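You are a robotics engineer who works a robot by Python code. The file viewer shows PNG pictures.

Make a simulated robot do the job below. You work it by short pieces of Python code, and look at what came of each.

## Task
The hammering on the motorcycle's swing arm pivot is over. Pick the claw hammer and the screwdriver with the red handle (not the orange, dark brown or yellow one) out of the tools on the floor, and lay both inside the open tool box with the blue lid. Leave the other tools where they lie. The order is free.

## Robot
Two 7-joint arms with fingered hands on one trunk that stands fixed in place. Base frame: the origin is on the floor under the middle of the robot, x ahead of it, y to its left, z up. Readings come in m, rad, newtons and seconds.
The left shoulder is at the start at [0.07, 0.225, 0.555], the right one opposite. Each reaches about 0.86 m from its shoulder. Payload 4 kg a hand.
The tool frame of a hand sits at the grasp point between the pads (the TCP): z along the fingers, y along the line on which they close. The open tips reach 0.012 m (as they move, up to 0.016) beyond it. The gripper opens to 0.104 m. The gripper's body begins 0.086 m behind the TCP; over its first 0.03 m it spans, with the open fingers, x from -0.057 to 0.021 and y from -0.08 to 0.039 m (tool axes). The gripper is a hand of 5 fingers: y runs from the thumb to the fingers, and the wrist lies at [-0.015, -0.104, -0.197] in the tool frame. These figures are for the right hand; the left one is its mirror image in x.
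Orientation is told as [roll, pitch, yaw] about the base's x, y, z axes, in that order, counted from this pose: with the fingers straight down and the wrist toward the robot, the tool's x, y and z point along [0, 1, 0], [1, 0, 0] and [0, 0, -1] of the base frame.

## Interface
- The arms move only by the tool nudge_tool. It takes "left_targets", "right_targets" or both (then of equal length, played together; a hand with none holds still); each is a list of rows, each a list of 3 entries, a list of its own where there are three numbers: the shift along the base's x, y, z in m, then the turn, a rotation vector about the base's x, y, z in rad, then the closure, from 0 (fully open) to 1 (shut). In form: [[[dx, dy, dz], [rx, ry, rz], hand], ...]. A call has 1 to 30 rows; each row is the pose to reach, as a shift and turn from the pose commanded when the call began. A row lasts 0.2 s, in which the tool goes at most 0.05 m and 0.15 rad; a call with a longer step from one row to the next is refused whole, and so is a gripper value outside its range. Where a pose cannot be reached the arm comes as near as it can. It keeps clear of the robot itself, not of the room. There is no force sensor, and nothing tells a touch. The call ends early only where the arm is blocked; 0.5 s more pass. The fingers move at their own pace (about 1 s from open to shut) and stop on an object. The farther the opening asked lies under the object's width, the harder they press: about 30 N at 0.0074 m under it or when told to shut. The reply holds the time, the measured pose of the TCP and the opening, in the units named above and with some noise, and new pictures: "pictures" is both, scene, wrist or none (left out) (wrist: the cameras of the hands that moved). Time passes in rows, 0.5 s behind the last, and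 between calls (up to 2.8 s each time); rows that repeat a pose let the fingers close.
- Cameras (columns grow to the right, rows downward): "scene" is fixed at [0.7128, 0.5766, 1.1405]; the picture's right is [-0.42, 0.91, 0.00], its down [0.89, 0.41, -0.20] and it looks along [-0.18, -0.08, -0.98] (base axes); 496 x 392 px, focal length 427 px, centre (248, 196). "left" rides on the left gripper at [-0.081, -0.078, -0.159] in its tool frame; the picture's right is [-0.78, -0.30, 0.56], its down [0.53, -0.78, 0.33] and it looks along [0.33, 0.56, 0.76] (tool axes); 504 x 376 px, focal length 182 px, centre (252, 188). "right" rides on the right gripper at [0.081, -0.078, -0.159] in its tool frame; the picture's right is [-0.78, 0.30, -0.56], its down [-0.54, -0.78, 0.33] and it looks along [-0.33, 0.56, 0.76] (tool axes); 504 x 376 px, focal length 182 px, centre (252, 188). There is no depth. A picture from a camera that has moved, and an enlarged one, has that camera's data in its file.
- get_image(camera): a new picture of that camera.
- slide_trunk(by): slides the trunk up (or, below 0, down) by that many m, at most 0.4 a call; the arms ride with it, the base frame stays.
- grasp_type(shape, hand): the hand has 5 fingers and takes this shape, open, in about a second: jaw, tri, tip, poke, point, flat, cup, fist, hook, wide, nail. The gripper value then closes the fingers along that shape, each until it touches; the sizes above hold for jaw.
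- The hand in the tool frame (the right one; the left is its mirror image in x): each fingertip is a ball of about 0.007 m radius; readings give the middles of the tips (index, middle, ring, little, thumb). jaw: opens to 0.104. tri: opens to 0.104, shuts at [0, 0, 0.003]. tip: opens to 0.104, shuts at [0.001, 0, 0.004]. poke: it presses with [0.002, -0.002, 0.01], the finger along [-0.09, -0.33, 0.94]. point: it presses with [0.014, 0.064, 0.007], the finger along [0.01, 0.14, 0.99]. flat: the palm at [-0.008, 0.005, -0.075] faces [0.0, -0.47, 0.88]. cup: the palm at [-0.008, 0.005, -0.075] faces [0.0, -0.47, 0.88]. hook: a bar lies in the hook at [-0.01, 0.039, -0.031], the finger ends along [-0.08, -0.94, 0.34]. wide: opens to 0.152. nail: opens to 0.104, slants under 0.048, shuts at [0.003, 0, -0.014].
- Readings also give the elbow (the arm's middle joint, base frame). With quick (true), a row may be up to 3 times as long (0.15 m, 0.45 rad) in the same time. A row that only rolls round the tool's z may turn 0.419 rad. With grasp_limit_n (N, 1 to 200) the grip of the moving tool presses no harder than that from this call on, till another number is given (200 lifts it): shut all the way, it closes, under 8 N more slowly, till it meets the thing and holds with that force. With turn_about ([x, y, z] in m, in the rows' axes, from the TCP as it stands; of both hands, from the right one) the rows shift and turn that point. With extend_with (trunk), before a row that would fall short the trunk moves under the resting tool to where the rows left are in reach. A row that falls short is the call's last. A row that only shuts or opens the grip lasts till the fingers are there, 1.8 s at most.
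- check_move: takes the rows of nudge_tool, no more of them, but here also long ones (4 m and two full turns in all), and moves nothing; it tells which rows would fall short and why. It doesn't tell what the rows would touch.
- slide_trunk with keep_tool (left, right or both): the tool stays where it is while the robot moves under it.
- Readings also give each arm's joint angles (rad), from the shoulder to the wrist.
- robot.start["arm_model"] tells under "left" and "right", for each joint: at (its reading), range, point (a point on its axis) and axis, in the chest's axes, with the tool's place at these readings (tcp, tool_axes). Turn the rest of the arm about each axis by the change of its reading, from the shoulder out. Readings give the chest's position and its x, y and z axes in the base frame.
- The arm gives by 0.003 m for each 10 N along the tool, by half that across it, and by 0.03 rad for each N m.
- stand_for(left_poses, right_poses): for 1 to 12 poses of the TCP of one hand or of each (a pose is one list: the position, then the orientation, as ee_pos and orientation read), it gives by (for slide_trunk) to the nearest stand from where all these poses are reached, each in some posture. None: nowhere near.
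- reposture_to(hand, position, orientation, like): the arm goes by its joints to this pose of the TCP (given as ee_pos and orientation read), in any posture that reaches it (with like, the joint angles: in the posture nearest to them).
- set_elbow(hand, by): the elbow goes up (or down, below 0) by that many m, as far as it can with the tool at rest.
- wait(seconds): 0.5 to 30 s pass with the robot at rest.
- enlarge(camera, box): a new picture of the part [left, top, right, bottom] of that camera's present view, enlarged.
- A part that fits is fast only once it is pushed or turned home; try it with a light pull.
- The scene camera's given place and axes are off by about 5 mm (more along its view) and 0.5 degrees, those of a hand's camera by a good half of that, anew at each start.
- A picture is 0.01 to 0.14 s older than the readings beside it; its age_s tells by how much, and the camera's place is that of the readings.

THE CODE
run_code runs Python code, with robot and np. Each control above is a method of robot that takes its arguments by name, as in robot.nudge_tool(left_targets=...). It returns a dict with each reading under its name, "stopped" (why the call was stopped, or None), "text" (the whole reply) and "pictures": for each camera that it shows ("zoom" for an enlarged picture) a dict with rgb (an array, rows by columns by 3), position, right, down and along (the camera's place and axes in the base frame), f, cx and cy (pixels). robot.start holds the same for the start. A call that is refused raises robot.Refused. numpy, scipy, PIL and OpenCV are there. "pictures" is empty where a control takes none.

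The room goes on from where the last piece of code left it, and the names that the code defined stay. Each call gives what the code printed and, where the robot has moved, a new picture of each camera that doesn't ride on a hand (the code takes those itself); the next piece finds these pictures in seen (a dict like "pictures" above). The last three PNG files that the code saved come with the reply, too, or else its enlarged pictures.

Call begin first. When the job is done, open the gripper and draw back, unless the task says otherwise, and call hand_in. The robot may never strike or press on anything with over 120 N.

Request:
begin()

```text
The code runs in /workdir/runs/start0.
time_s: 0.0
left_ee_pos: [0.1905, 0.5863, 0.2803]
left_orientation: [0.002, 0.0, 0.0]
left_grip_width: 0.1037
left_shape: jaw
left_fingertips: [[-0.006, 0.0586, 0.0025], [0.0107, 0.0592, 0.0032], [0.028, 0.06, 0.0005], [0.0429, 0.0571, -0.0194], [0.0, -0.059, 0.0024]]
left_joint angles: [-0.621, 0.492, 1.384, 1.979, 1.311, -1.641, -0.656]
left_elbow: [-0.0881, 0.3974, 0.3255]
right_ee_pos: [0.6094, 0.0363, 0.207]
right_orientation: [0.0, -0.001, -0.002]
right_grip_width: 0.1038
right_shape: jaw
right_fingertips: [[0.0062, 0.0576, 0.0028], [-0.0109, 0.0587, 0.0041], [-0.0281, 0.0589, 0.0002], [-0.0426, 0.0566, -0.0199], [0.0001, -0.0597, 0.0021]]
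right_joint angles: [1.278, 0.166, -1.627, 1.365, -2.478, 1.241, -1.751]
right_elbow: [0.385, -0.2601, 0.4592]
trunk travel left (down, up): [-0.05, 0.89]
chest position: [0.0004, 0.0007, 0.5555]
chest axes: [[1.0, 0.0, -0.0001], [0.0, 1.0, -0.0002], [0.0001, 0.0002, 1.0]]
at 0 s; pictures: scene
```

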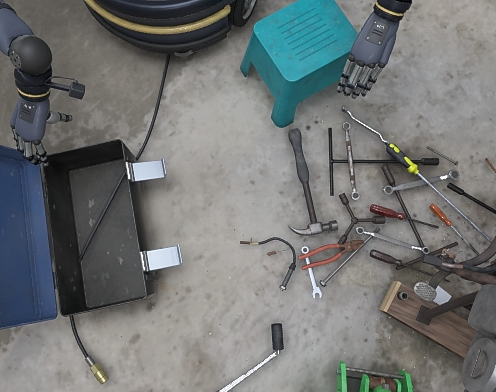

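```python
print(robot.start.keys())
print(robot.start['arm_model'])
from PIL import Image
def save(p,name,scale=1):
    im=Image.fromarray(np.asarray(p['rgb']).astype(np.uint8))
    if scale!=1: im=im.resize((int(im.width*scale),int(im.height*scale)),Image.LANCZOS)
    im.save(name)
r=robot.get_image(camera='scene'); S0=r['pictures']['scene']; print({k:v for k,v in S0.items() if k!='rgb'})
save(S0,'s0.png',2.5)
r=robot.enlarge(camera='scene',box=[270,110,470,310]); Z1=r['pictures']['zoom']; print({k:v for k,v in Z1.items() if k!='rgb'}, Z1['rgb'].shape)
save(Z1,'z1.png',2)
r=robot.enlarge(camera='scene',box=[0,120,220,340]); Z2=r['pictures']['zoom']; save(Z2,'z2.png',2)
```

```text
dict_keys(['stopped', 'text', 'time_s', 'left_ee_pos', 'left_orientation', 'left_grip_width', 'left_shape', 'left_fingertips', 'left_joint angles', 'left_elbow', 'right_ee_pos', 'right_orientation', 'right_grip_width', 'right_shape', 'right_fingertips', 'right_joint angles', 'right_elbow', 'trunk travel left (down, up)', 'chest position', 'chest axes', 'pictures', 'arm_model'])
{'left': {'at': [-0.62151, 0.49148, 1.38387, 1.97851, 1.31004, -1.63974, -0.65537], 'range': [[-1.15192, 2.96706], [-0.40143, 2.56563], [-2.56563, 2.56563], [0.03491, 2.51327], [-2.86234, 2.86234], [-2.00713, 2.00713], [-3.00197, 3.00197]], 'point': [[0.0699, 0.1549, 0.0001], [0.0699, 0.2249, 0.0001], [0.0191, 0.2716, -0.0708], [-0.091, 0.398, -0.231], [-0.0386, 0.4739, -0.1894], [0.0858, 0.602, -0.0774], [0.1189, 0.602, -0.1213]], 'axis': [[0.0, -1.0, -0.0002], [0.8131, 0.0001, -0.5822], [0.5133, -0.472, 0.7168], [0.7479, -0.1637, -0.6434], [-0.59, -0.6081, -0.5311], [0.4868, -0.7927, 0.3669], [-0.6019, -0.0001, 0.7986]], 'slides': [False, False, False, False, False, False, False], 'tcp': [0.1903, 0.5871, -0.2747], 'tool_axes':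 [[-0.0001, 1.0, 0.0], [1.0, 0.0001, 0.0001], [0.0001, 0.0, -1.0]]}, 'right': {'at': [1.27758, 0.16616, -1.62647, 1.36537, -2.47837, 1.24041, -1.75144], 'range': [[-1.15192, 2.96706], [-0.40143, 2.56563], [-2.56563, 2.56563], [0.03491, 2.51327], [-2.86234, 2.86234], [-2.00713, 2.00713], [-3.00197, 3.00197]], 'point': [[0.0699, -0.1551, 0.0], [0.0699, -0.2251, 0.0], [0.1634, -0.2415, -0.0282], [0.3844, -0.26, -0.096], [0.4352, -0.175, -0.1168], [0.5051, 0.0211, -0.1498], [0.5382, 0.0211, -0.1937]], 'axis': [[0.0, -1.0, -0.0002], [-0.2889, 0.0002, -0.9573], [0.9442, -0.1654, -0.285], [0.2973, 0.0546, 0.9532], [0.3318, 0.9303, -0.1568], [-0.7855, 0.1804, -0.592], [0.6018, -0.0005, -0.7987]], 'slides': [False, False, False, False, False, False, False], 'tcp': [0.6095, 0.036, -0.3471], 'tool_axes': [[0.0009, 1.0, 0.0], [1.0, -0.0009, -0.0001], [-0.0001, 0.0, -1.0]]}}
{'position': array([0.7128, 0.5766, 1.1405]), 'right': array([-0.4191,  0.9079,  0.    ]), 'down': array([ 0.8898,  0.4107, -0.199 ]), 'along': array([-0.1807, -0.0834, -0.98  ]), 'f': 426.9, 'cx': 248.0, 'cy': 196.0, 'age_s': 0.123}
{'position': array([0.7128, 0.5766, 1.1405]), 'right': array([-0.4191,  0.9079,  0.    ]), 'down': array([ 0.8898,  0.4107, -0.199 ]), 'along': array([-0.1807, -0.0834, -0.98  ]), 'f': 836.7, 'cx': 9.9, 'cy': 168.6, 'age_s': 0.123} (392, 496, 3)
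at 0 s; pictures: s0.png, z1.png, z2.png
```

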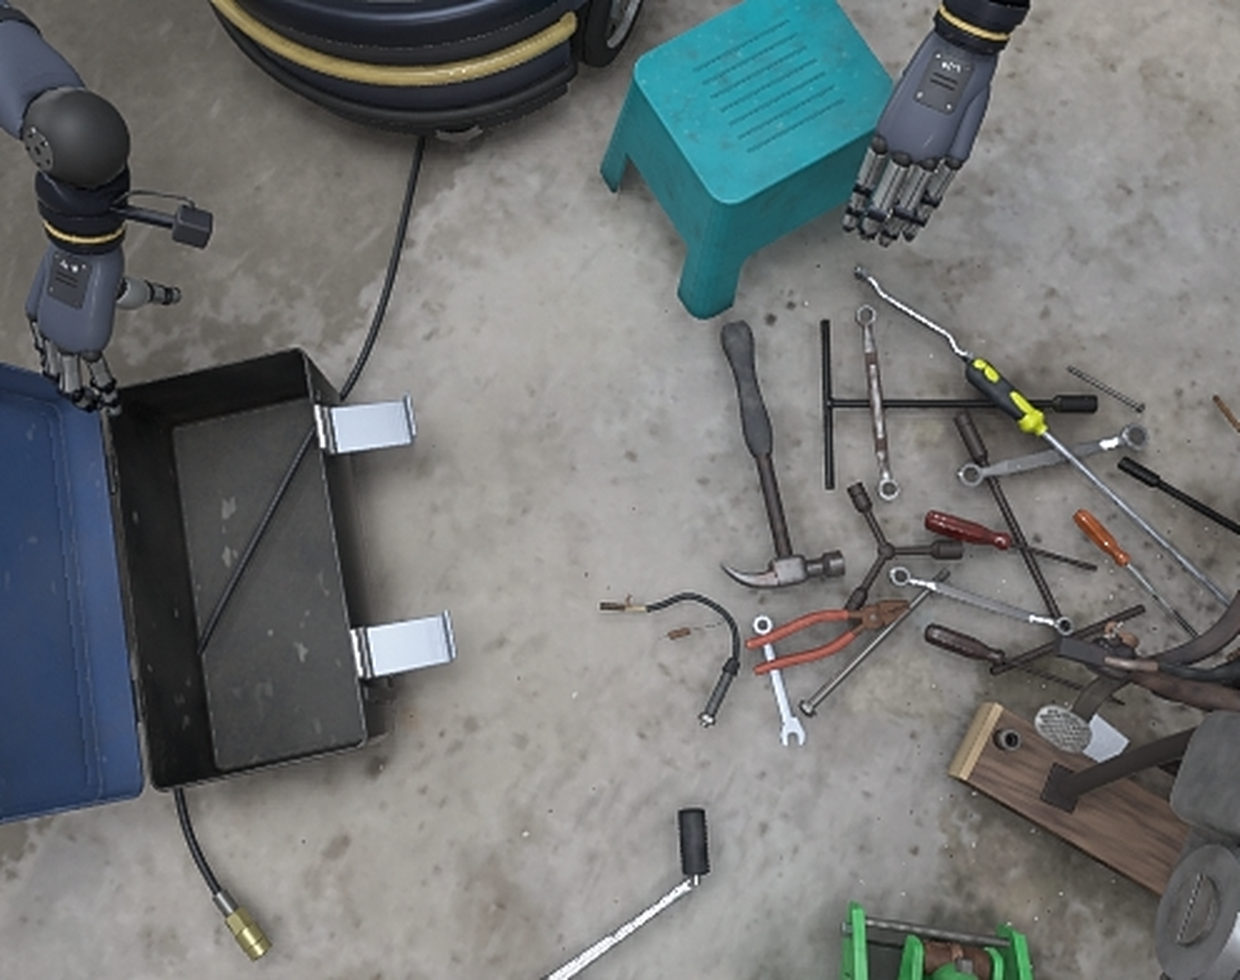

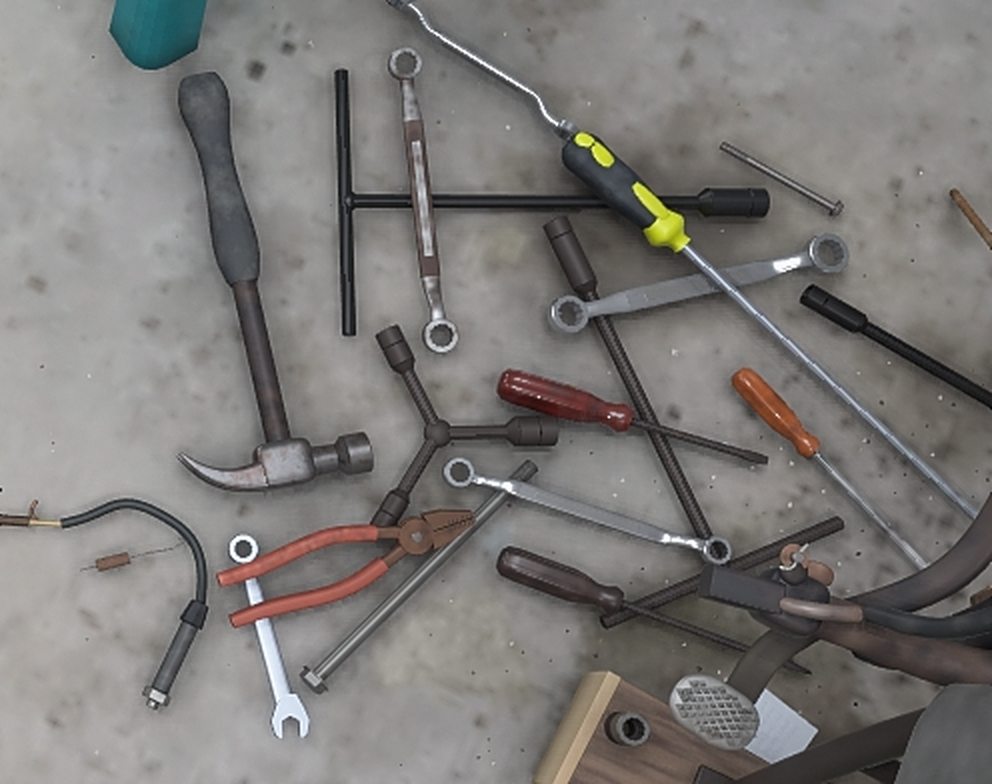

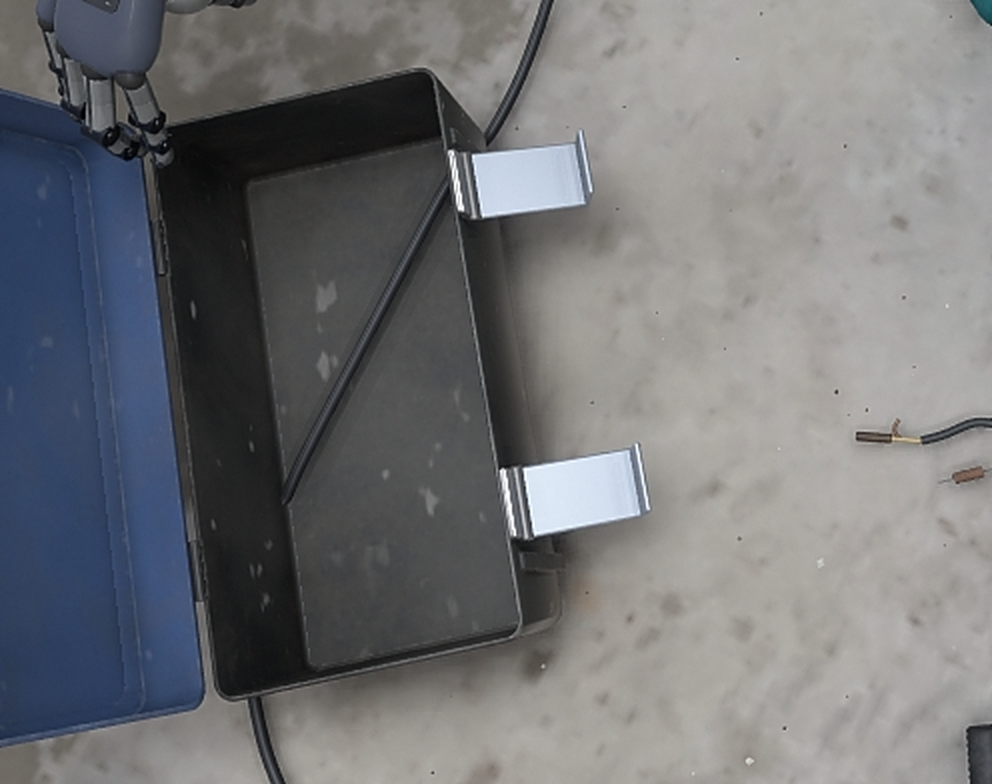

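```python
from scipy.spatial.transform import Rotation as Rot
def ray(p,u,v):
    d=np.array(p['along'])+np.array(p['right'])*(u-p['cx'])/p['f']+np.array(p['down'])*(v-p['cy'])/p['f']
    return np.array(p['position']),d/np.linalg.norm(d)
def onz(p,u,v,z=0):
    o,d=ray(p,u,v); return o+d*(z-o[2])/d[2]
def proj(p,X):
    q=np.array(X)-p['position']; w=q@p['along']
    return np.array([p['cx']+p['f']*(q@p['right'])/w,p['cy']+p['f']*(q@p['down'])/w])
np.set_printoptions(precision=4,suppress=True)
for n,(u,v,z) in dict(hbutt=(200,75,.015),hgripend=(240,282,.015),hneck=(277,440,.015),hhead=(283,465,.015),hface=(372,452,.015),hclaw=(179,456,.015),sdbutt=(499,383,.012),sdneck=(632,420,.012),sdtip=(768,460,.012),stoolleg=(150,68,0)).items():
    print(n,onz(Z1,u/2,v/2,z))
for n,(u,v) in dict(f1=(247,181),f2=(308,669),f3=(440,140)).items(): print(n,onz(Z2,u/2,v/2,0.005))
for z in (0.1,0.13,0.16):
  for n,(u,v) in dict(r1=(150,130),r2=(432,68),r3=(522,636),r4=(215,699)).items(): print(z,n,onz(Z2,u/2,v/2,z))
L=robot.get_image(camera='left')['pictures']['left']; save(L,'l.png',2)
R=robot.get_image(camera='right')['pictures']['right']; save(R,'r.png',2)
print({k:v for k,v in L.items() if k!='rgb'})
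```

```text
hbutt [0.2795 0.5173 0.015 ]
hgripend [0.4062 0.6026 0.015 ]
hneck [0.4968 0.6689 0.015 ]
hhead [0.5107 0.6792 0.015 ]
hface [0.4774 0.7305 0.015 ]
hclaw [0.5346 0.613  0.015 ]
sdbutt [0.3963 0.7917 0.012 ]
sdneck [0.3822 0.8834 0.012 ]
sdtip [0.3692 0.9768 0.012 ]
stoolleg [0.284  0.4818 0.    ]
f1 [0.645  0.0047 0.005 ]
f2 [0.9448 0.225  0.005 ]
f3 [0.5537 0.1242 0.005 ]
0.1 r1 [ 0.6469 -0.0287  0.1   ]
0.1 r2 [0.522  0.1316 0.1   ]
0.1 r3 [0.847  0.3734 0.1   ]
0.1 r4 [0.9679 0.2081 0.1   ]
0.13 r1 [ 0.6488 -0.0112  0.13  ]
0.13 r2 [0.5275 0.1444 0.13  ]
0.13 r3 [0.8432 0.3792 0.13  ]
0.13 r4 [0.9606 0.2187 0.13  ]
0.16 r1 [0.6507 0.0062 0.16  ]
0.16 r2 [0.533  0.1572 0.16  ]
0.16 r3 [0.8393 0.3851 0.16  ]
0.16 r4 [0.9532 0.2293 0.16  ]
{'position': array([0.1118, 0.5054, 0.4388]), 'right': array([-0.2976, -0.7756, -0.5567]), 'down': array([-0.7753,  0.5366, -0.3332]), 'along': array([ 0.5571,  0.3324, -0.761 ]), 'f': 181.8, 'cx': 252.0, 'cy': 188.0, 'age_s': 0.033}
at 0 s; pictures: l.png, r.png
```

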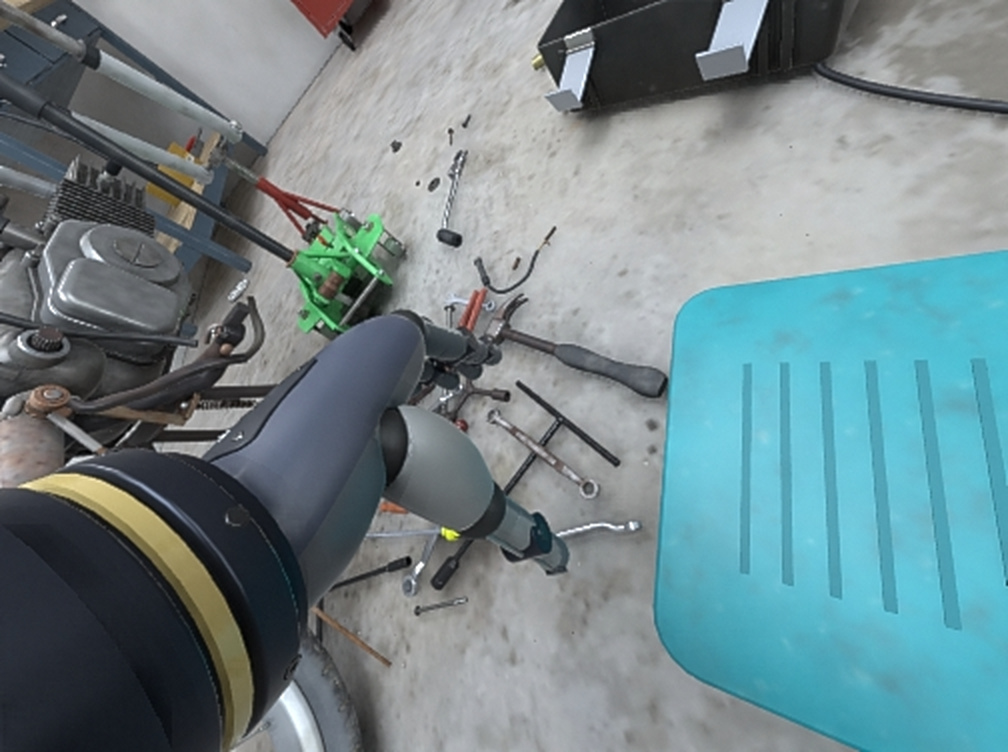

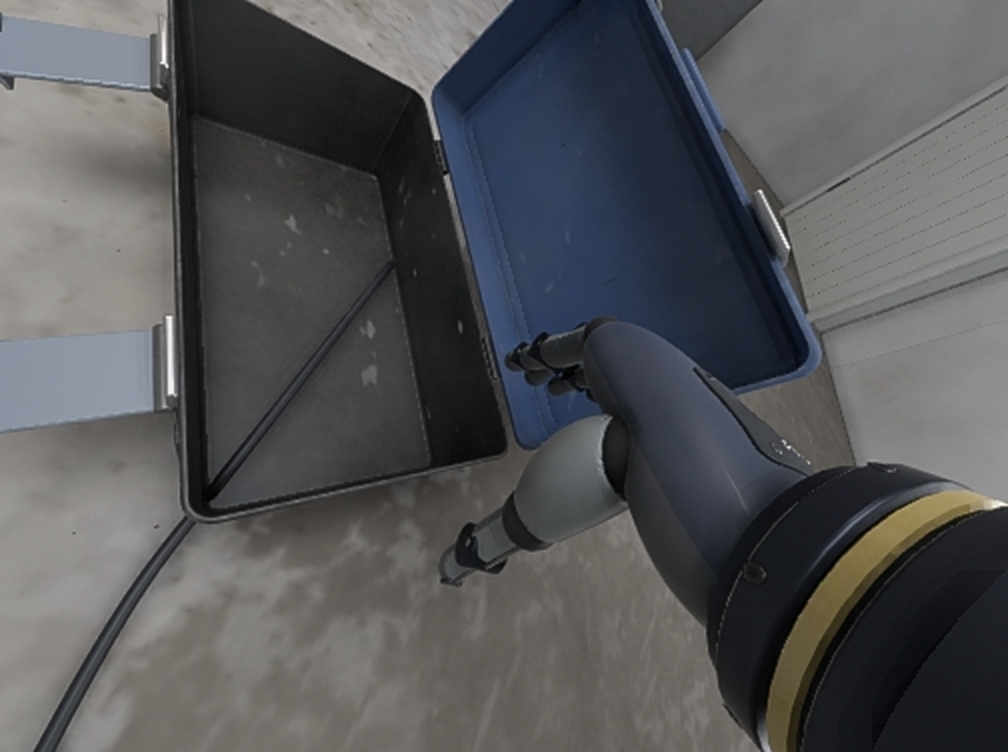

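```python
def tri(*obs):
    A=np.zeros((3,3));b=np.zeros(3);rs=[]
    for p,u,v in obs:
        o,d=ray(p,u,v);M=np.eye(3)-np.outer(d,d);A+=M;b+=M@o;rs.append((o,M))
    X=np.linalg.solve(A,b)
    return X,[round(float(np.linalg.norm(M@(X-o))),4) for o,M in rs]
print('r2',tri((Z2,430/2,70/2),(R,195/2,519/2)))
print('r4',tri((Z2,219/2,697/2),(R,421/2,94/2)))
print('f2',tri((Z2,310/2,667/2),(R,376/2,175/2)))
print('cable end',tri((Z2,288/2,501/2),(R,394/2,263/2)))
print('spot',tri((Z2,326/2,296/2),(R,369/2,375/2)))
print('spot2',tri((Z2,430/2,499/2),(R,293/2,223/2)))
print('latch',tri((Z2,480/2,217/2),(R,152/2,328/2)))
print('stool c1',tri((S0,725/2.5,200/2.5),(L,688/2,298/2)))
print('hbutt',tri((Z1,200/2,75/2),(L,664/2,386/2)))
print('hgripend',tri((Z1,240/2,282/2),(L,556/2,350/2)))
print('ring',tri((Z1,404/2,63/2),(L,589/2,488/2)))
AM=robot.start['arm_model']['left']
q0=np.array(AM['at']);P=np.array(AM['point']);AX=np.array(AM['axis']);AX/=np.linalg.norm(AX,axis=1)[:,None];RNG=np.array(AM['range'])
T0=np.array(AM['tcp']);R0=np.array(AM['tool_axes']).T
def fk(q,cz=0.505):
    Rm=np.eye(3);t=np.zeros(3);pts=[]
    for i in range(7):
        pts.append(Rm@P[i]+t)
        Ri=Rot.from_rotvec(AX[i]*(q[i]-q0[i])).as_matrix()
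        t=Rm@(P[i]-Ri@P[i])+t;Rm=Rm@Ri
    c=np.array([0,0,cz])
    return Rm@T0+t+c,Rm@R0,np.array(pts)+c
for q4 in (0.035,0.1,0.2,0.3,0.4,0.5,0.6):
    q=q0.copy();q[3]=q4;_,_,pts=fk(q);print(q4,np.linalg.norm(pts[5]-pts[1]))
```

```text
r2 (array([0.529 , 0.1381, 0.118 ]), [0.0019, 0.0019])
r4 (array([0.9609, 0.217 , 0.118 ]), [0.0009, 0.0009])
f2 (array([0.943 , 0.2257, 0.0044]), [0.0002, 0.0002])
cable end (array([ 0.8477,  0.1475, -0.0053]), [0.0017, 0.0017])
spot (array([0.6994, 0.1005, 0.0004]), [0.0014, 0.0014])
spot2 (array([0.801 , 0.2469, 0.0059]), [0.0012, 0.0012])
latch (array([0.6065, 0.2167, 0.1086]), [0.0008, 0.0008])
stool c1 (array([0.2465, 0.4673, 0.2103]), [0.0031, 0.0031])
hbutt (array([0.2801, 0.5126, 0.0157]), [0.0048, 0.0048])
hgripend (array([0.4067, 0.6014, 0.0159]), [0.0012, 0.0012])
ring (array([0.2152, 0.6416, 0.0218]), [0.0035, 0.0035])
0.035 0.6404865803965673
0.1 0.6410857797959392
0.2 0.6406867829135776
0.3 0.6386879590318363
0.4 0.6350943188515265
0.5 0.6299148714662525
0.6 0.6231626026054996
at 0 s; pictures: none, as the robot has not moved
```

```python
Rref=np.array([[0,1,0],[1,0,0],[0,0,-1.]]).T
def ori2R(o): return Rot.from_euler('xyz',o).as_matrix()@Rref
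def R2ori(Rm): return Rot.from_matrix(Rm@Rref.T).as_euler('xyz')
def mkR(yaw,lean=0,tilt=0):
    # degrees. lean>0: wrist toward tool -x (index/camera side of left hand). tilt>0: wrist toward tool +y (more upright)
    Rm=Rot.from_euler('z',yaw,degrees=True).as_matrix()@Rref
    Rm=Rm@Rot.from_euler('y',lean,degrees=True).as_matrix()@Rot.from_euler('x',tilt,degrees=True).as_matrix()
    return Rm
WR=np.array([0.015,-0.104,-0.197]);SH=np.array([0.07,0.225,0.505])
def reach(p,Rm): 
    w=np.array(p)+Rm@WR; return w,np.linalg.norm(w-SH)
def pose(p,Rm): return [float(x) for x in p]+[float(x) for x in R2ori(Rm)]
A_=np.array([0.806,0.592,0]);B_=np.array([-0.592,0.806,0])
def box(a,b,z): return A_*a+B_*b+np.array([0,0,z])
for name,p,args in [('hpick',[0.472,0.651,0.012],(125,0,0)),('hpick',[0.472,0.651,0.012],(125,0,8)),('hpick',[0.472,0.651,0.012],(125,-5,5)),
   ('hplace',box(0.605,-0.30,0.017),(-54,0,0)),('hplace',box(0.605,-0.30,0.017),(-48,0,5)),('hplace',box(0.605,-0.30,0.017),(-48,-5,5)),
   ('spick',[0.39,0.83,0.012],(8,20,0)),('spick',[0.39,0.83,0.012],(8,25,0)),('spick',[0.39,0.83,0.012],(8,30,0)),('spick',[0.39,0.83,0.012],(8,25,10)),('spick',[0.39,0.83,0.012],(18,25,0)),('spick',[0.39,0.83,0.012],(188,-25,20)),
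   ('splace',box(0.69,-0.335,0.017),(-54,25,0))]:
    Rm=mkR(*args);w,d=reach(p,Rm)
    try: t=robot.stand_for(left_poses=[pose(p,Rm)])['text']
    except Exception as e: t=str(e)
    print(name,args,w,round(d,4),t)
```

```text
hpick (125, 0, 0) [0.5194 0.5572 0.209 ] 0.6324 by: None
hpick (125, 0, 8) [0.5031 0.5805 0.2216] 0.6279 by: None
hpick (125, -5, 5) [0.4947 0.5614 0.2152] 0.6144 by: None
hplace (-54, 0, 0) [0.6162 0.2093 0.214 ] 0.6191 by: None
hplace (-48, 0, 5) [0.6185 0.1906 0.2223] 0.6181 by: None
hplace (-48, -5, 5) [0.6318 0.2026 0.2202] 0.6303 by: None
spick (8, 20, 0) [0.2944 0.7628 0.2022] 0.6567 by: None
spick (8, 25, 0) [0.2967 0.7465 0.1969] 0.6468 by: None
spick (8, 30, 0) [0.2989 0.7308 0.1901] 0.6383 by: None
spick (8, 25, 10) [0.333  0.7452 0.2105] 0.6531 by: None
spick (18, 25, 0) [0.3126 0.7316 0.1969] 0.6407 by: None
spick (188, -25, 20) [0.4349 0.7284 0.2057] 0.6901 by: None
splace (-54, 25, 0) [0.637  0.1817 0.2019] 0.6444 by: None
at 0 s; pictures: scene
```

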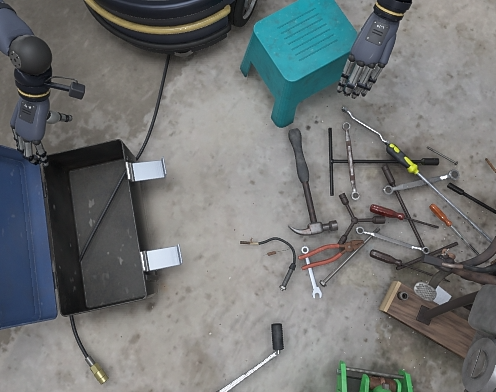

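```python
def sf(p,Rm):
    try: return robot.stand_for(left_poses=[pose(p,Rm)])['text']
    except Exception as e: return str(e)
for x in (0.45,0.55,0.6,0.63,0.66,0.68,0.70,0.72):
    for z in (0.012,):
        p=[x,0.225,z];Rm=mkR(0);print(x,z,round(reach(p,Rm)[1],3),sf(p,Rm))
st=robot.start
p0=np.array(st['left_ee_pos']);Rc=ori2R(st['left_orientation'])
def cm(p,Rm):
    row=[list(map(float,np.array(p)-p0)),list(map(float,Rot.from_matrix(Rm@Rc.T).as_rotvec())),0.0]
    return robot.check_move(left_targets=[row])['text']
print(cm([0.472,0.651,0.012],mkR(125,-5,5)))
print(cm(box(0.605,-0.30,0.017),mkR(-54)))
print(cm([0.39,0.83,0.012],mkR(18,35)))
```

```text
0.45 0.012 0.405 by: 0.0
0.55 0.012 0.479 by: 0.0
0.6 0.012 0.519 by: 0.0
0.63 0.012 0.544 by: 0.0
0.66 0.012 0.569 by: 0.0
0.68 0.012 0.586 by: None
0.7 0.012 0.604 by: None
0.72 0.012 0.621 by: None
every row is in reach
left fingertips at the last pose, as now bent (base frame): [[0.444, 0.703, 0.004], [0.43, 0.694, 0.002], [0.415, 0.685, 0.004], [0.402, 0.674, 0.022], [0.505, 0.603, 0.015]]
left hand would fall short: row 1 (row 1: the arm is stretched; short by 0.005 m and 0.0 rad; the last pose is in reach with the trunk moved by -0.05 m; with extend_with the robot looks for a place from which the rows are in reach)
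left fingertips at the last pose, as now bent (base frame): [[0.694, 0.067, 0.014], [0.709, 0.076, 0.013], [0.723, 0.085, 0.017], [0.733, 0.096, 0.036], [0.63, 0.165, 0.015]]
left hand would fall short: row 1 (row 1: the arm is stretched; short by 0.018 m and 0.035 rad; the last pose is in reach with the trunk moved by -0.05 m; with extend_with the robot looks for a place from which the rows are in reach)
left fingertips at the last pose, as now bent (base frame): [[0.446, 0.846, 0.006], [0.442, 0.86, 0.015], [0.44, 0.871, 0.028], [0.436, 0.872, 0.052], [0.333, 0.814, 0.01]]
at 0 s; pictures: scene
```

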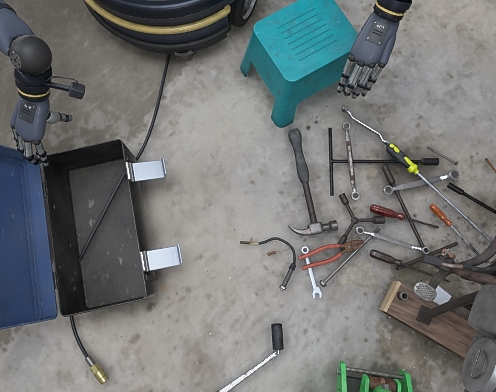

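```python
state={'last':robot.start}
CMD={h:[np.array(robot.start[h+'_ee_pos']),ori2R(robot.start[h+'_orientation']),0.0] for h in ('left','right')}
def meas(h='left'):
    r=state['last'];return np.array(r[h+'_ee_pos']),ori2R(r[h+'_orientation'])
def sync(h='left'):
    p,Rm=meas(h);CMD[h][0]=p;CMD[h][1]=Rm
def mkrows(h,way,step=0.03,astep=0.10):
    p0,R0_,g0=CMD[h];rows=[];pp,Rp,gp=p0,R0_,g0
    for w in way:
        p=np.array(w[0],float) if w[0] is not None else pp;Rm=w[1] if w[1] is not None else Rp;g=w[2] if len(w)>2 and w[2] is not None else gp
        rv=Rot.from_matrix(Rm@Rp.T).as_rotvec()
        n=max(1,int(np.ceil(np.linalg.norm(p-pp)/step-1e-6)),int(np.ceil(np.linalg.norm(rv)/astep-1e-6)))
        for i in range(1,n+1):
            s=i/n;pi=pp+(p-pp)*s;Ri=Rot.from_rotvec(rv*s).as_matrix()@Rp
            rows.append([[float(x) for x in pi-p0],[float(x) for x in Rot.from_matrix(Ri@R0_.T).as_rotvec()],float(gp+(g-gp)*s)])
        pp,Rp,gp=p,Rm,g
    return rows,[pp,Rp,gp]
def report(r,h='left'):
    p,Rm=meas(h)
    print('t',r['time_s'],h,'pos',p,'ori',np.degrees(r[h+'_orientation']).round(1),'w',r[h+'_grip_width'],'err',p-CMD[h][0],round(np.degrees(Rot.from_matrix(Rm@CMD[h][1].T).magnitude()),1),'stopped',r['stopped'])
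    print('   q',r[h+'_joint angles'],'elbow',r[h+'_elbow'],'chest',r['chest position'])
def chk(h,way,step=0.045,astep=0.14):
    rows,_=mkrows(h,way,step,astep);print(len(rows),robot.check_move(**{h+'_targets':rows})['text'])
def go(h,way,step=0.03,astep=0.10,**kw):
    rows,end=mkrows(h,way,step,astep)
    assert len(rows)<=30,len(rows)
    r=robot.nudge_tool(**{h+'_targets':rows},**kw);state['last']=r;CMD[h]=end;report(r,h)
    if r['stopped'] or 'short' in r['text']: print(r['text'])
    return r
def img(c,name=None,scale=2):
    p=robot.get_image(camera=c)['pictures'][c]
    if name: save(p,name,scale)
    return p
def zoom(c,bx,name=None,scale=2):
    p=robot.enlarge(camera=c,box=[int(x) for x in bx])['pictures']['zoom']
    if name: save(p,name,scale)
    return p
r=go('left',[([0.1905,0.5863,0.37],None)])
way=[([0.6094,0.0363,0.33],None),([0.46,-0.17,0.38],mkR(45))]
chk('right',way)
r=go('right',way)
r=robot.slide_trunk(by=-0.05);state['last']=r;print(r['text']);sync('left');sync('right')
R1=img('right','r.png')
```

```text
t 1.1 left pos [0.1903 0.5865 0.3706] ori [0.1 0.  0. ] w 0.1037 err [-0.0002  0.0002  0.0006] 0.0 stopped None
   q [-0.723, 0.665, 1.562, 2.011, 1.475, -1.744, -0.475] elbow [-0.0905, 0.4439, 0.3695] chest [0.0004, 0.0007, 0.5553]
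9 every row is in reach
right fingertips at the last pose, as now bent (base frame): [[0.497, -0.125, 0.378], [0.51, -0.136, 0.377], [0.522, -0.148, 0.381], [0.531, -0.16, 0.4], [0.418, -0.212, 0.379]]
t 4.3 right pos [ 0.4572 -0.17    0.3795] ori [ 0.1 -0.4 45.1] w 0.1039 err [-0.0028  0.     -0.0005] 0.4 stopped None
   q [1.475, 1.131, -1.379, 2.201, -1.735, 1.052, -2.824] elbow [0.2247, -0.5134, 0.5421] chest [0.0001, -0.0007, 0.5542]
time_s: 5.6
left_ee_pos: [0.1904, 0.5874, 0.3212]
left_orientation: [0.002, 0.0, 0.0]
left_grip_width: 0.1037
left_shape: jaw
left_fingertips: [[-0.006, 0.0586, 0.0025], [0.0107, 0.0592, 0.0032], [0.028, 0.06, 0.0005], [0.0429, 0.0571, -0.0194], [0.0, -0.059, 0.0024]]
left_joint angles: [-0.728, 0.663, 1.56, 2.009, 1.477, -1.737, -0.476]
left_elbow: [-0.0957, 0.441, 0.3213]
right_ee_pos: [0.4592, -0.1683, 0.3288]
right_orientation: [0.002, -0.004, 0.787]
right_grip_width: 0.1039
right_shape: jaw
right_fingertips: [[0.0062, 0.0576, 0.0028], [-0.0109, 0.0587, 0.0041], [-0.0281, 0.0589, 0.0002], [-0.0426, 0.0566, -0.0199], [0.0001, -0.0597, 0.0021]]
right_joint angles: [1.48, 1.127, -1.393, 2.197, -1.738, 1.049, -2.819]
right_elbow: [0.2259, -0.5167, 0.4966]
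trunk travel left (down, up): [0.0, 0.94]
chest position: [-0.0006, -0.0004, 0.5042]
chest axes: [[1.0, 0.0, -0.0001], [0.0, 1.0, -0.0001], [0.0001, 0.0001, 1.0]]
at 6 s; pictures: scene, r.png
```

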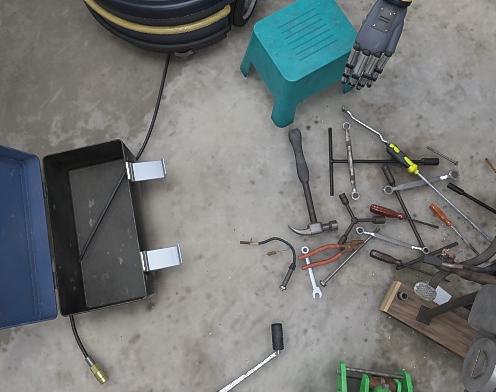

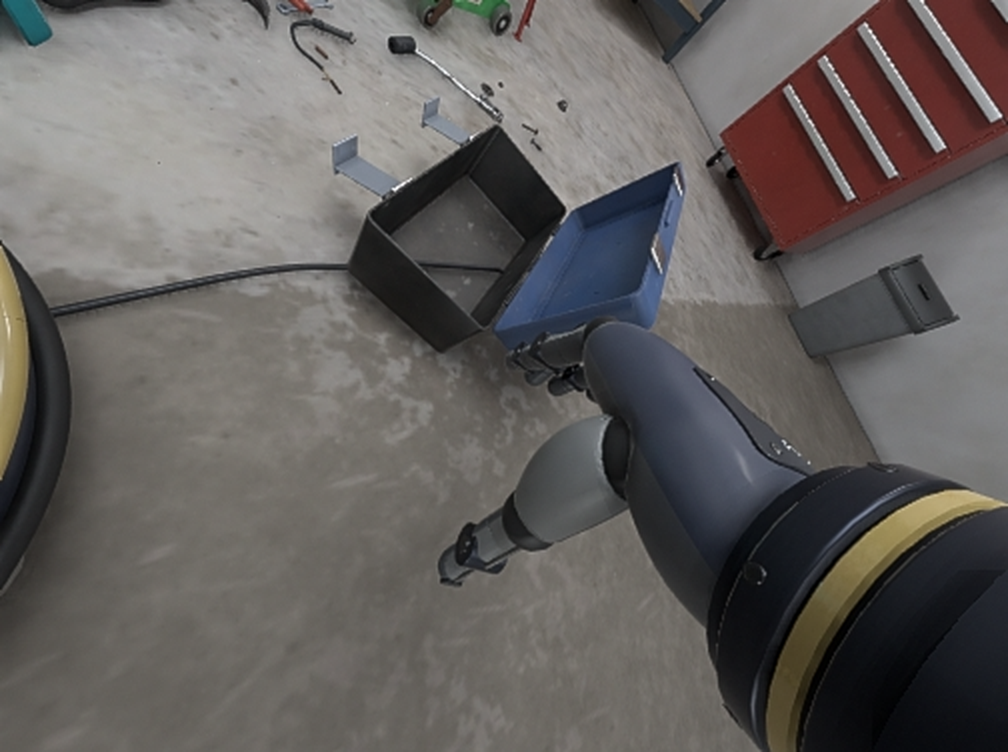

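```python
S1=img('scene')
ZB=zoom('scene',[0,130,250,328])
ZM=zoom('scene',[346,190,496,308],'zm.png')
ZT=zoom('scene',[230,100,496,310])
way=[([0.40,0.62,0.31],mkR(20))]
chk('left',way)
r=go('left',way)
L1=img('left','l.png')
```

```text
5 every row is in reach
left fingertips at the last pose, as now bent (base frame): [[0.456, 0.634, 0.307], [0.451, 0.65, 0.306], [0.446, 0.667, 0.31], [0.438, 0.68, 0.329], [0.344, 0.6, 0.308]]
t 7.5 left pos [0.4001 0.6172 0.3106] ori [-0.2  0.2 19.9] w 0.1035 err [ 0.0001 -0.0028  0.0006] 0.3 stopped None
   q [-0.548, 1.136, 0.948, 1.777, 1.145, -1.339, 0.176] elbow [0.0141, 0.5318, 0.3944] chest [0.0003, -0.0007, 0.5041]
at 8 s; pictures: scene, zm.png, l.png
```

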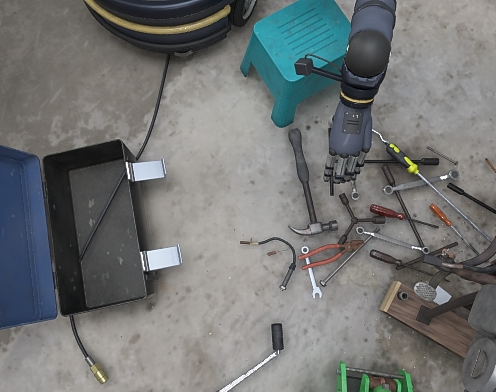

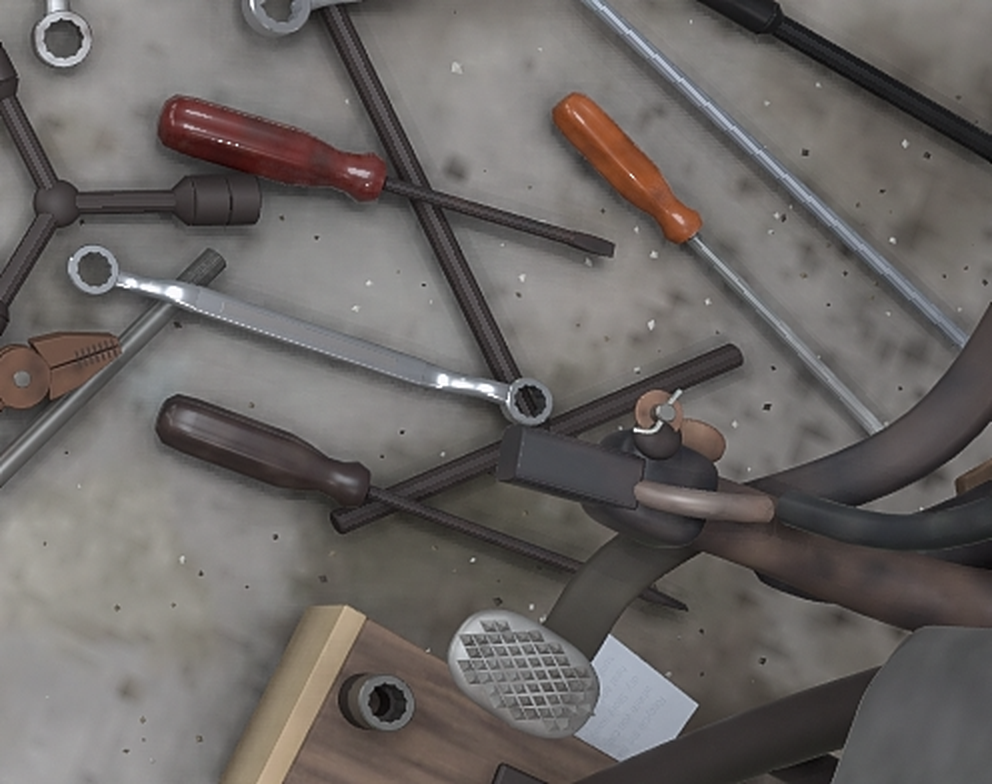

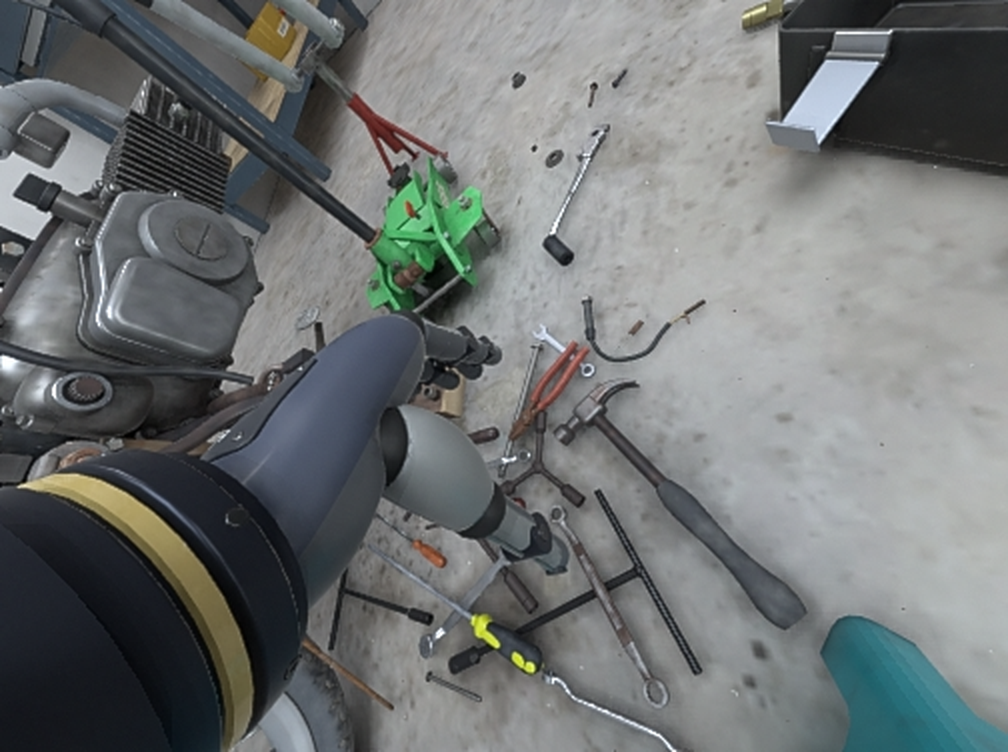

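```python
ZL1=zoom('left',[260,180,420,320],'zl1.png')
way=[([0.40,0.64,0.27],mkR(80))]
chk('left',way)
r=go('left',way)
L2=img('left','l.png')
```

```text
8 every row is in reach
left fingertips at the last pose, as now bent (base frame): [[0.416, 0.696, 0.267], [0.399, 0.7, 0.266], [0.382, 0.704, 0.27], [0.367, 0.704, 0.289], [0.389, 0.582, 0.268]]
t 10.1 left pos [0.398  0.6394 0.2703] ori [-0.5 -0.1 80.2] w 0.1035 err [-0.002  -0.0006  0.0003] 0.5 stopped None
   q [-0.442, 1.326, 0.524, 1.787, 0.724, -1.607, 1.442] elbow [0.0567, 0.5479, 0.4379] chest [0.0003, 0.0003, 0.507]
at 10 s; pictures: scene, zl1.png, l.png
```

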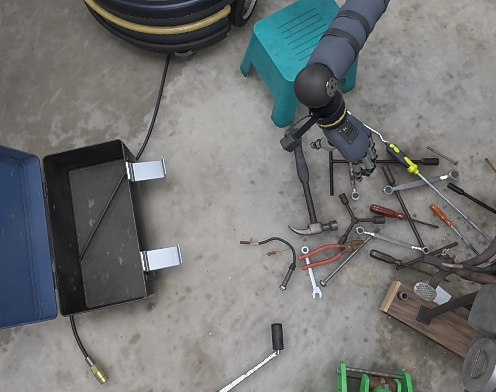

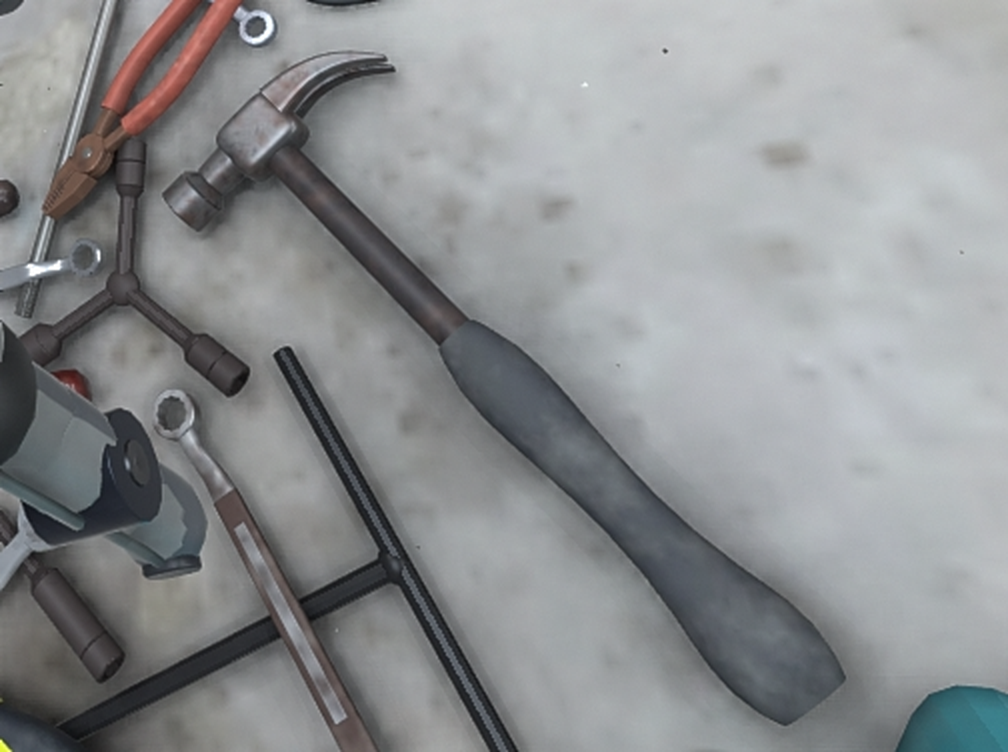

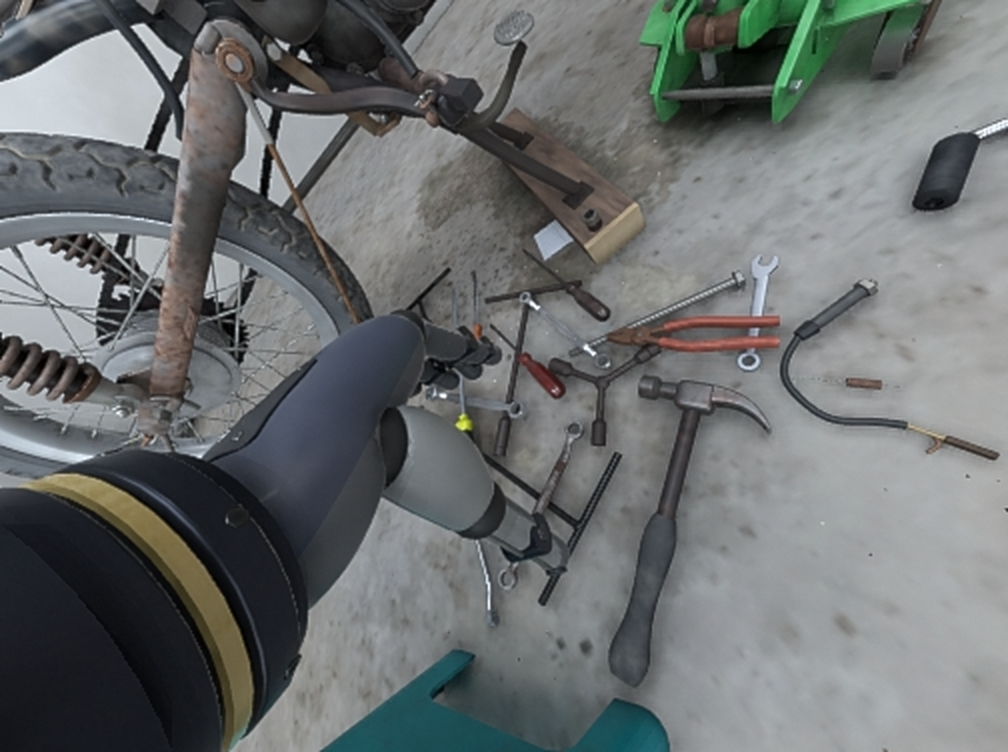

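```python
ZL2a=zoom('left',[235,140,325,225],'zl2a.png')
ZL2b=zoom('left',[290,175,400,285],'zl2b.png')
ZL2c=zoom('left',[190,0,290,80],'zl2c.png')
```

```text
at 10 s; pictures: zl2a.png, zl2b.png, zl2c.png
```

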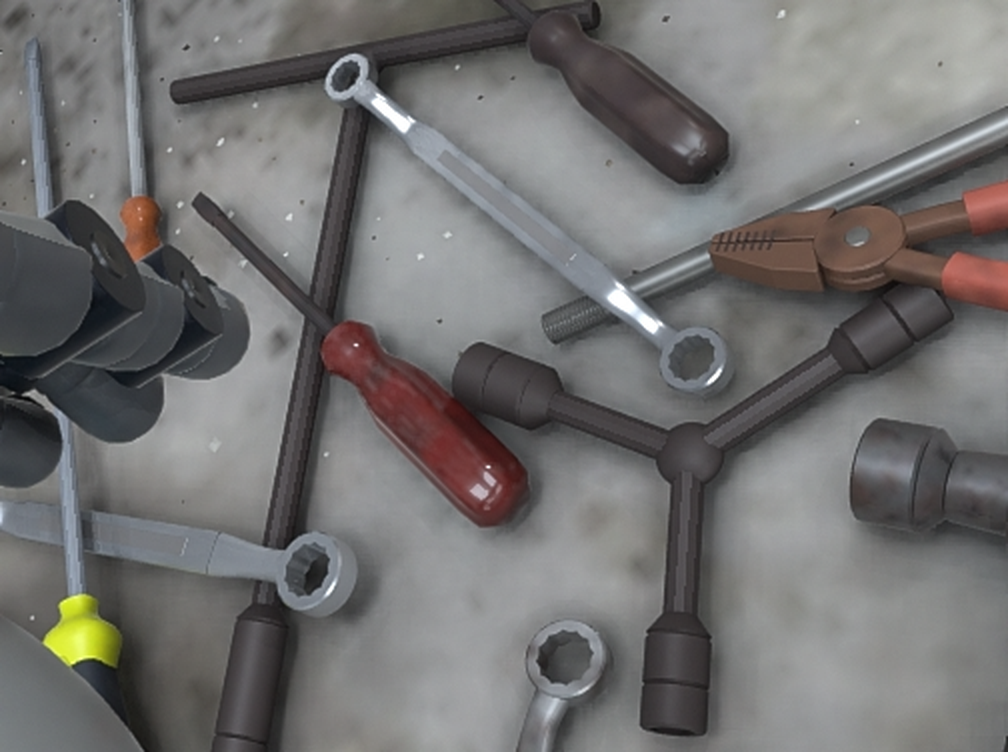

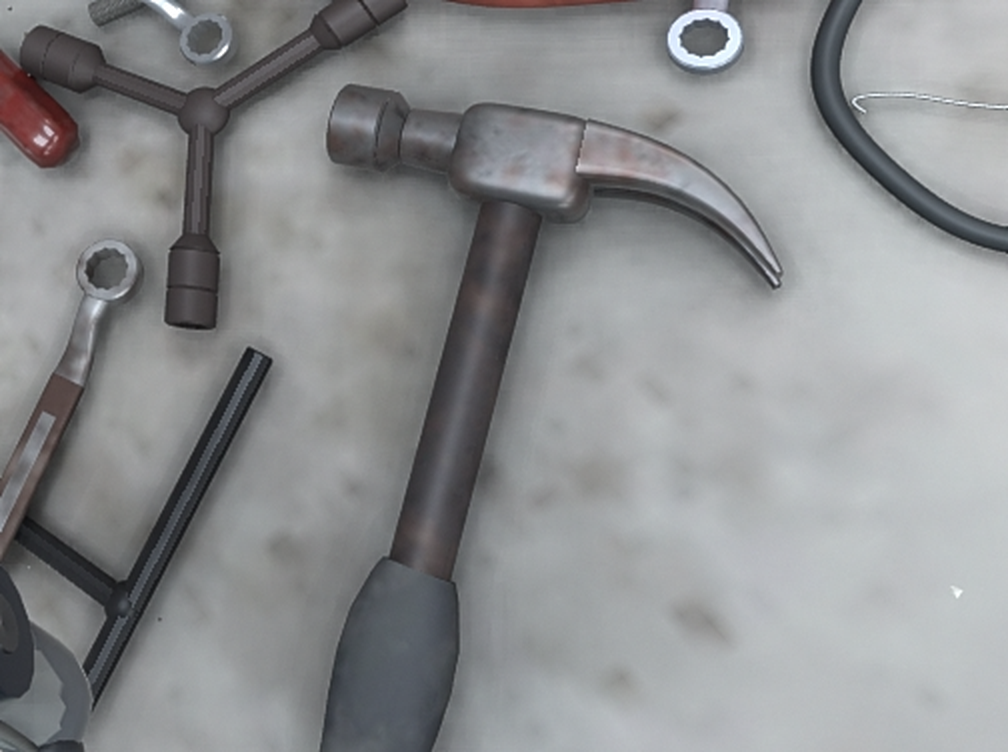

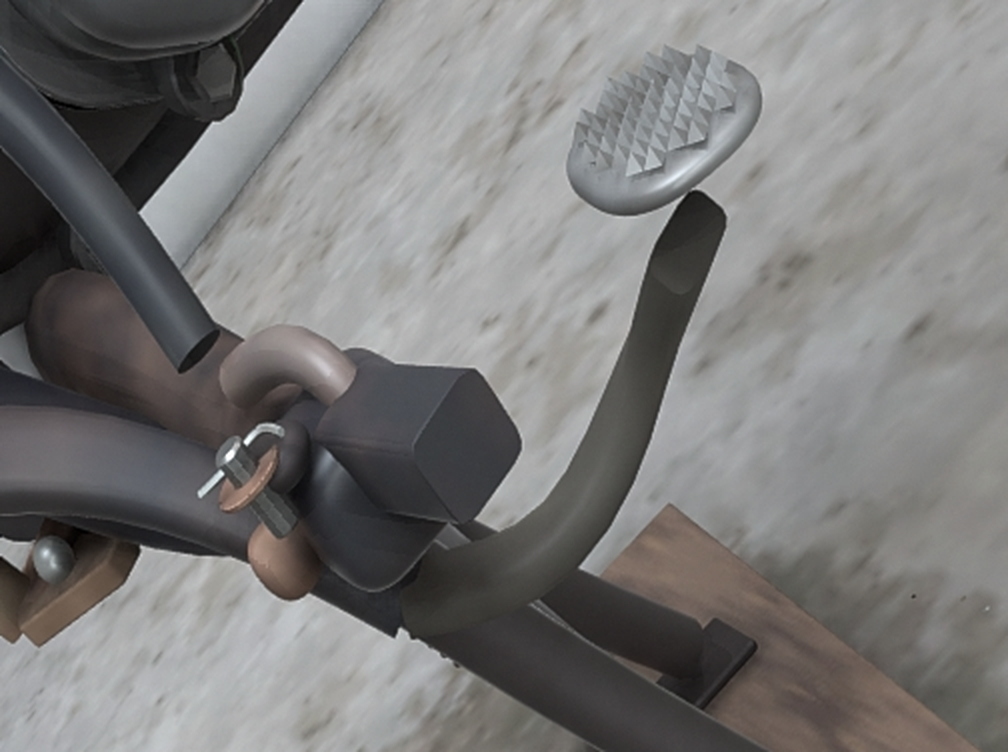

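```python
def t2(*obs): return tri(*[(p,u/2,v/2) for p,u,v in obs])
print('neck',t2((Z1,276,441),(ZL1,283,160),(ZL2b,511,208)))
print('neck L',t2((ZL1,283,160),(ZL2b,511,208)))
print('gripend',t2((Z1,245,281),(ZL1,456,333),(ZL2b,422,572)))
print('gripend L',t2((ZL1,456,333),(ZL2b,422,572)))
print('claw',t2((Z1,179,456),(ZL1,388,62),(ZL2b,780,276)))
print('butt',t2((Z1,200,75),(ZL1,815,700),(L2,630,681)))
print('Ycentre',t2((ZM,56,202),(ZL1,124,287),(ZL2a,690,454)))
print('Ycentre L',t2((ZL1,124,287),(ZL2a,690,454)))
print('ring',t2((ZM,62,38),(ZL1,175,412),(ZL2a,566,657)))
print('ring2',t2((ZM,93,270),(ZL1,85,257),(ZL2a,694,357)))
print('sd tip',t2((ZM,613,249),(ZL2a,197,198)))
print('sd neck',t2((ZM,384,184),(ZL2a,333,333)))
print('sd knob',t2((ZM,362,177),(ZL2a,349,349)))
print('sd butt c',t2((ZM,188,124),(ZL2a,493,490)))
print('Y socket end',t2((ZM,258,200),(ZL2a,465,370)))
print('Y socket start',t2((ZM,174,201),(ZL2a,553,403)))
print('Y socket2 end',t2((ZL1,238,382),(ZL2a,674,727)))
print('T end',t2((Z1,349,333),(ZL1,283,351),(ZL2b,260,354)))
print('peg end',t2((ZM,508,454),(ZL2c,467,445)))
print('pedal',t2((ZM,525,672),(ZL2c,655,110)))
print('ring3',t2((Z1,569,313),(ZL2a,311,570)))
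```

```text
neck (array([0.4963, 0.6693, 0.0112]), [0.0008, 0.0021, 0.0028])
neck L (array([0.4949, 0.6678, 0.0168]), [0.0024, 0.0024])
gripend (array([0.4057, 0.6028, 0.0185]), [0.0027, 0.0031, 0.0008])
gripend L (array([0.4061, 0.6006, 0.0239]), [0.0017, 0.0017])
claw (array([0.534 , 0.612 , 0.0119]), [0.0011, 0.003, 0.0021])
butt (array([0.2836, 0.5134, 0.0162]), [0.0052, 0.002, 0.0034])
Ycentre (array([0.4442, 0.7661, 0.0063]), [0.0009, 0.0032, 0.0026])
Ycentre L (array([0.4432, 0.7589, 0.019 ]), [0.0024, 0.0024])
ring (array([0.3805, 0.7423, 0.0058]), [0.0017, 0.004, 0.0026])
ring2 (array([0.4633, 0.7903, 0.0047]), [0.0009, 0.0033, 0.0027])
sd tip (array([0.3679, 0.9767, 0.0124]), [0.0017, 0.0017])
sd neck (array([0.3813, 0.8838, 0.0132]), [0.0024, 0.0024])
sd knob (array([0.3822, 0.875 , 0.0122]), [0.0022, 0.0022])
sd butt c (array([0.3896, 0.8053, 0.0001]), [0.0007, 0.0007])
Y socket end (array([0.4074, 0.8417, 0.006 ]), [0.0018, 0.0018])
Y socket start (array([0.4223, 0.811 , 0.0056]), [0.0015, 0.0015])
Y socket2 end (array([0.3935, 0.7028, 0.0149]), [0.0021, 0.0021])
T end (array([0.4054, 0.6841, 0.0044]), [0.0017, 0.0036, 0.002])
peg end (array([0.526 , 0.8663, 0.3047]), [0.0027, 0.0027])
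pedal (array([0.5835, 0.8921, 0.3054]), [0.0023, 0.0023])
ring3 (array([0.3309, 0.8166, 0.0168]), [0.001, 0.001])
at 10 s; pictures: none, as the robot has not moved
```

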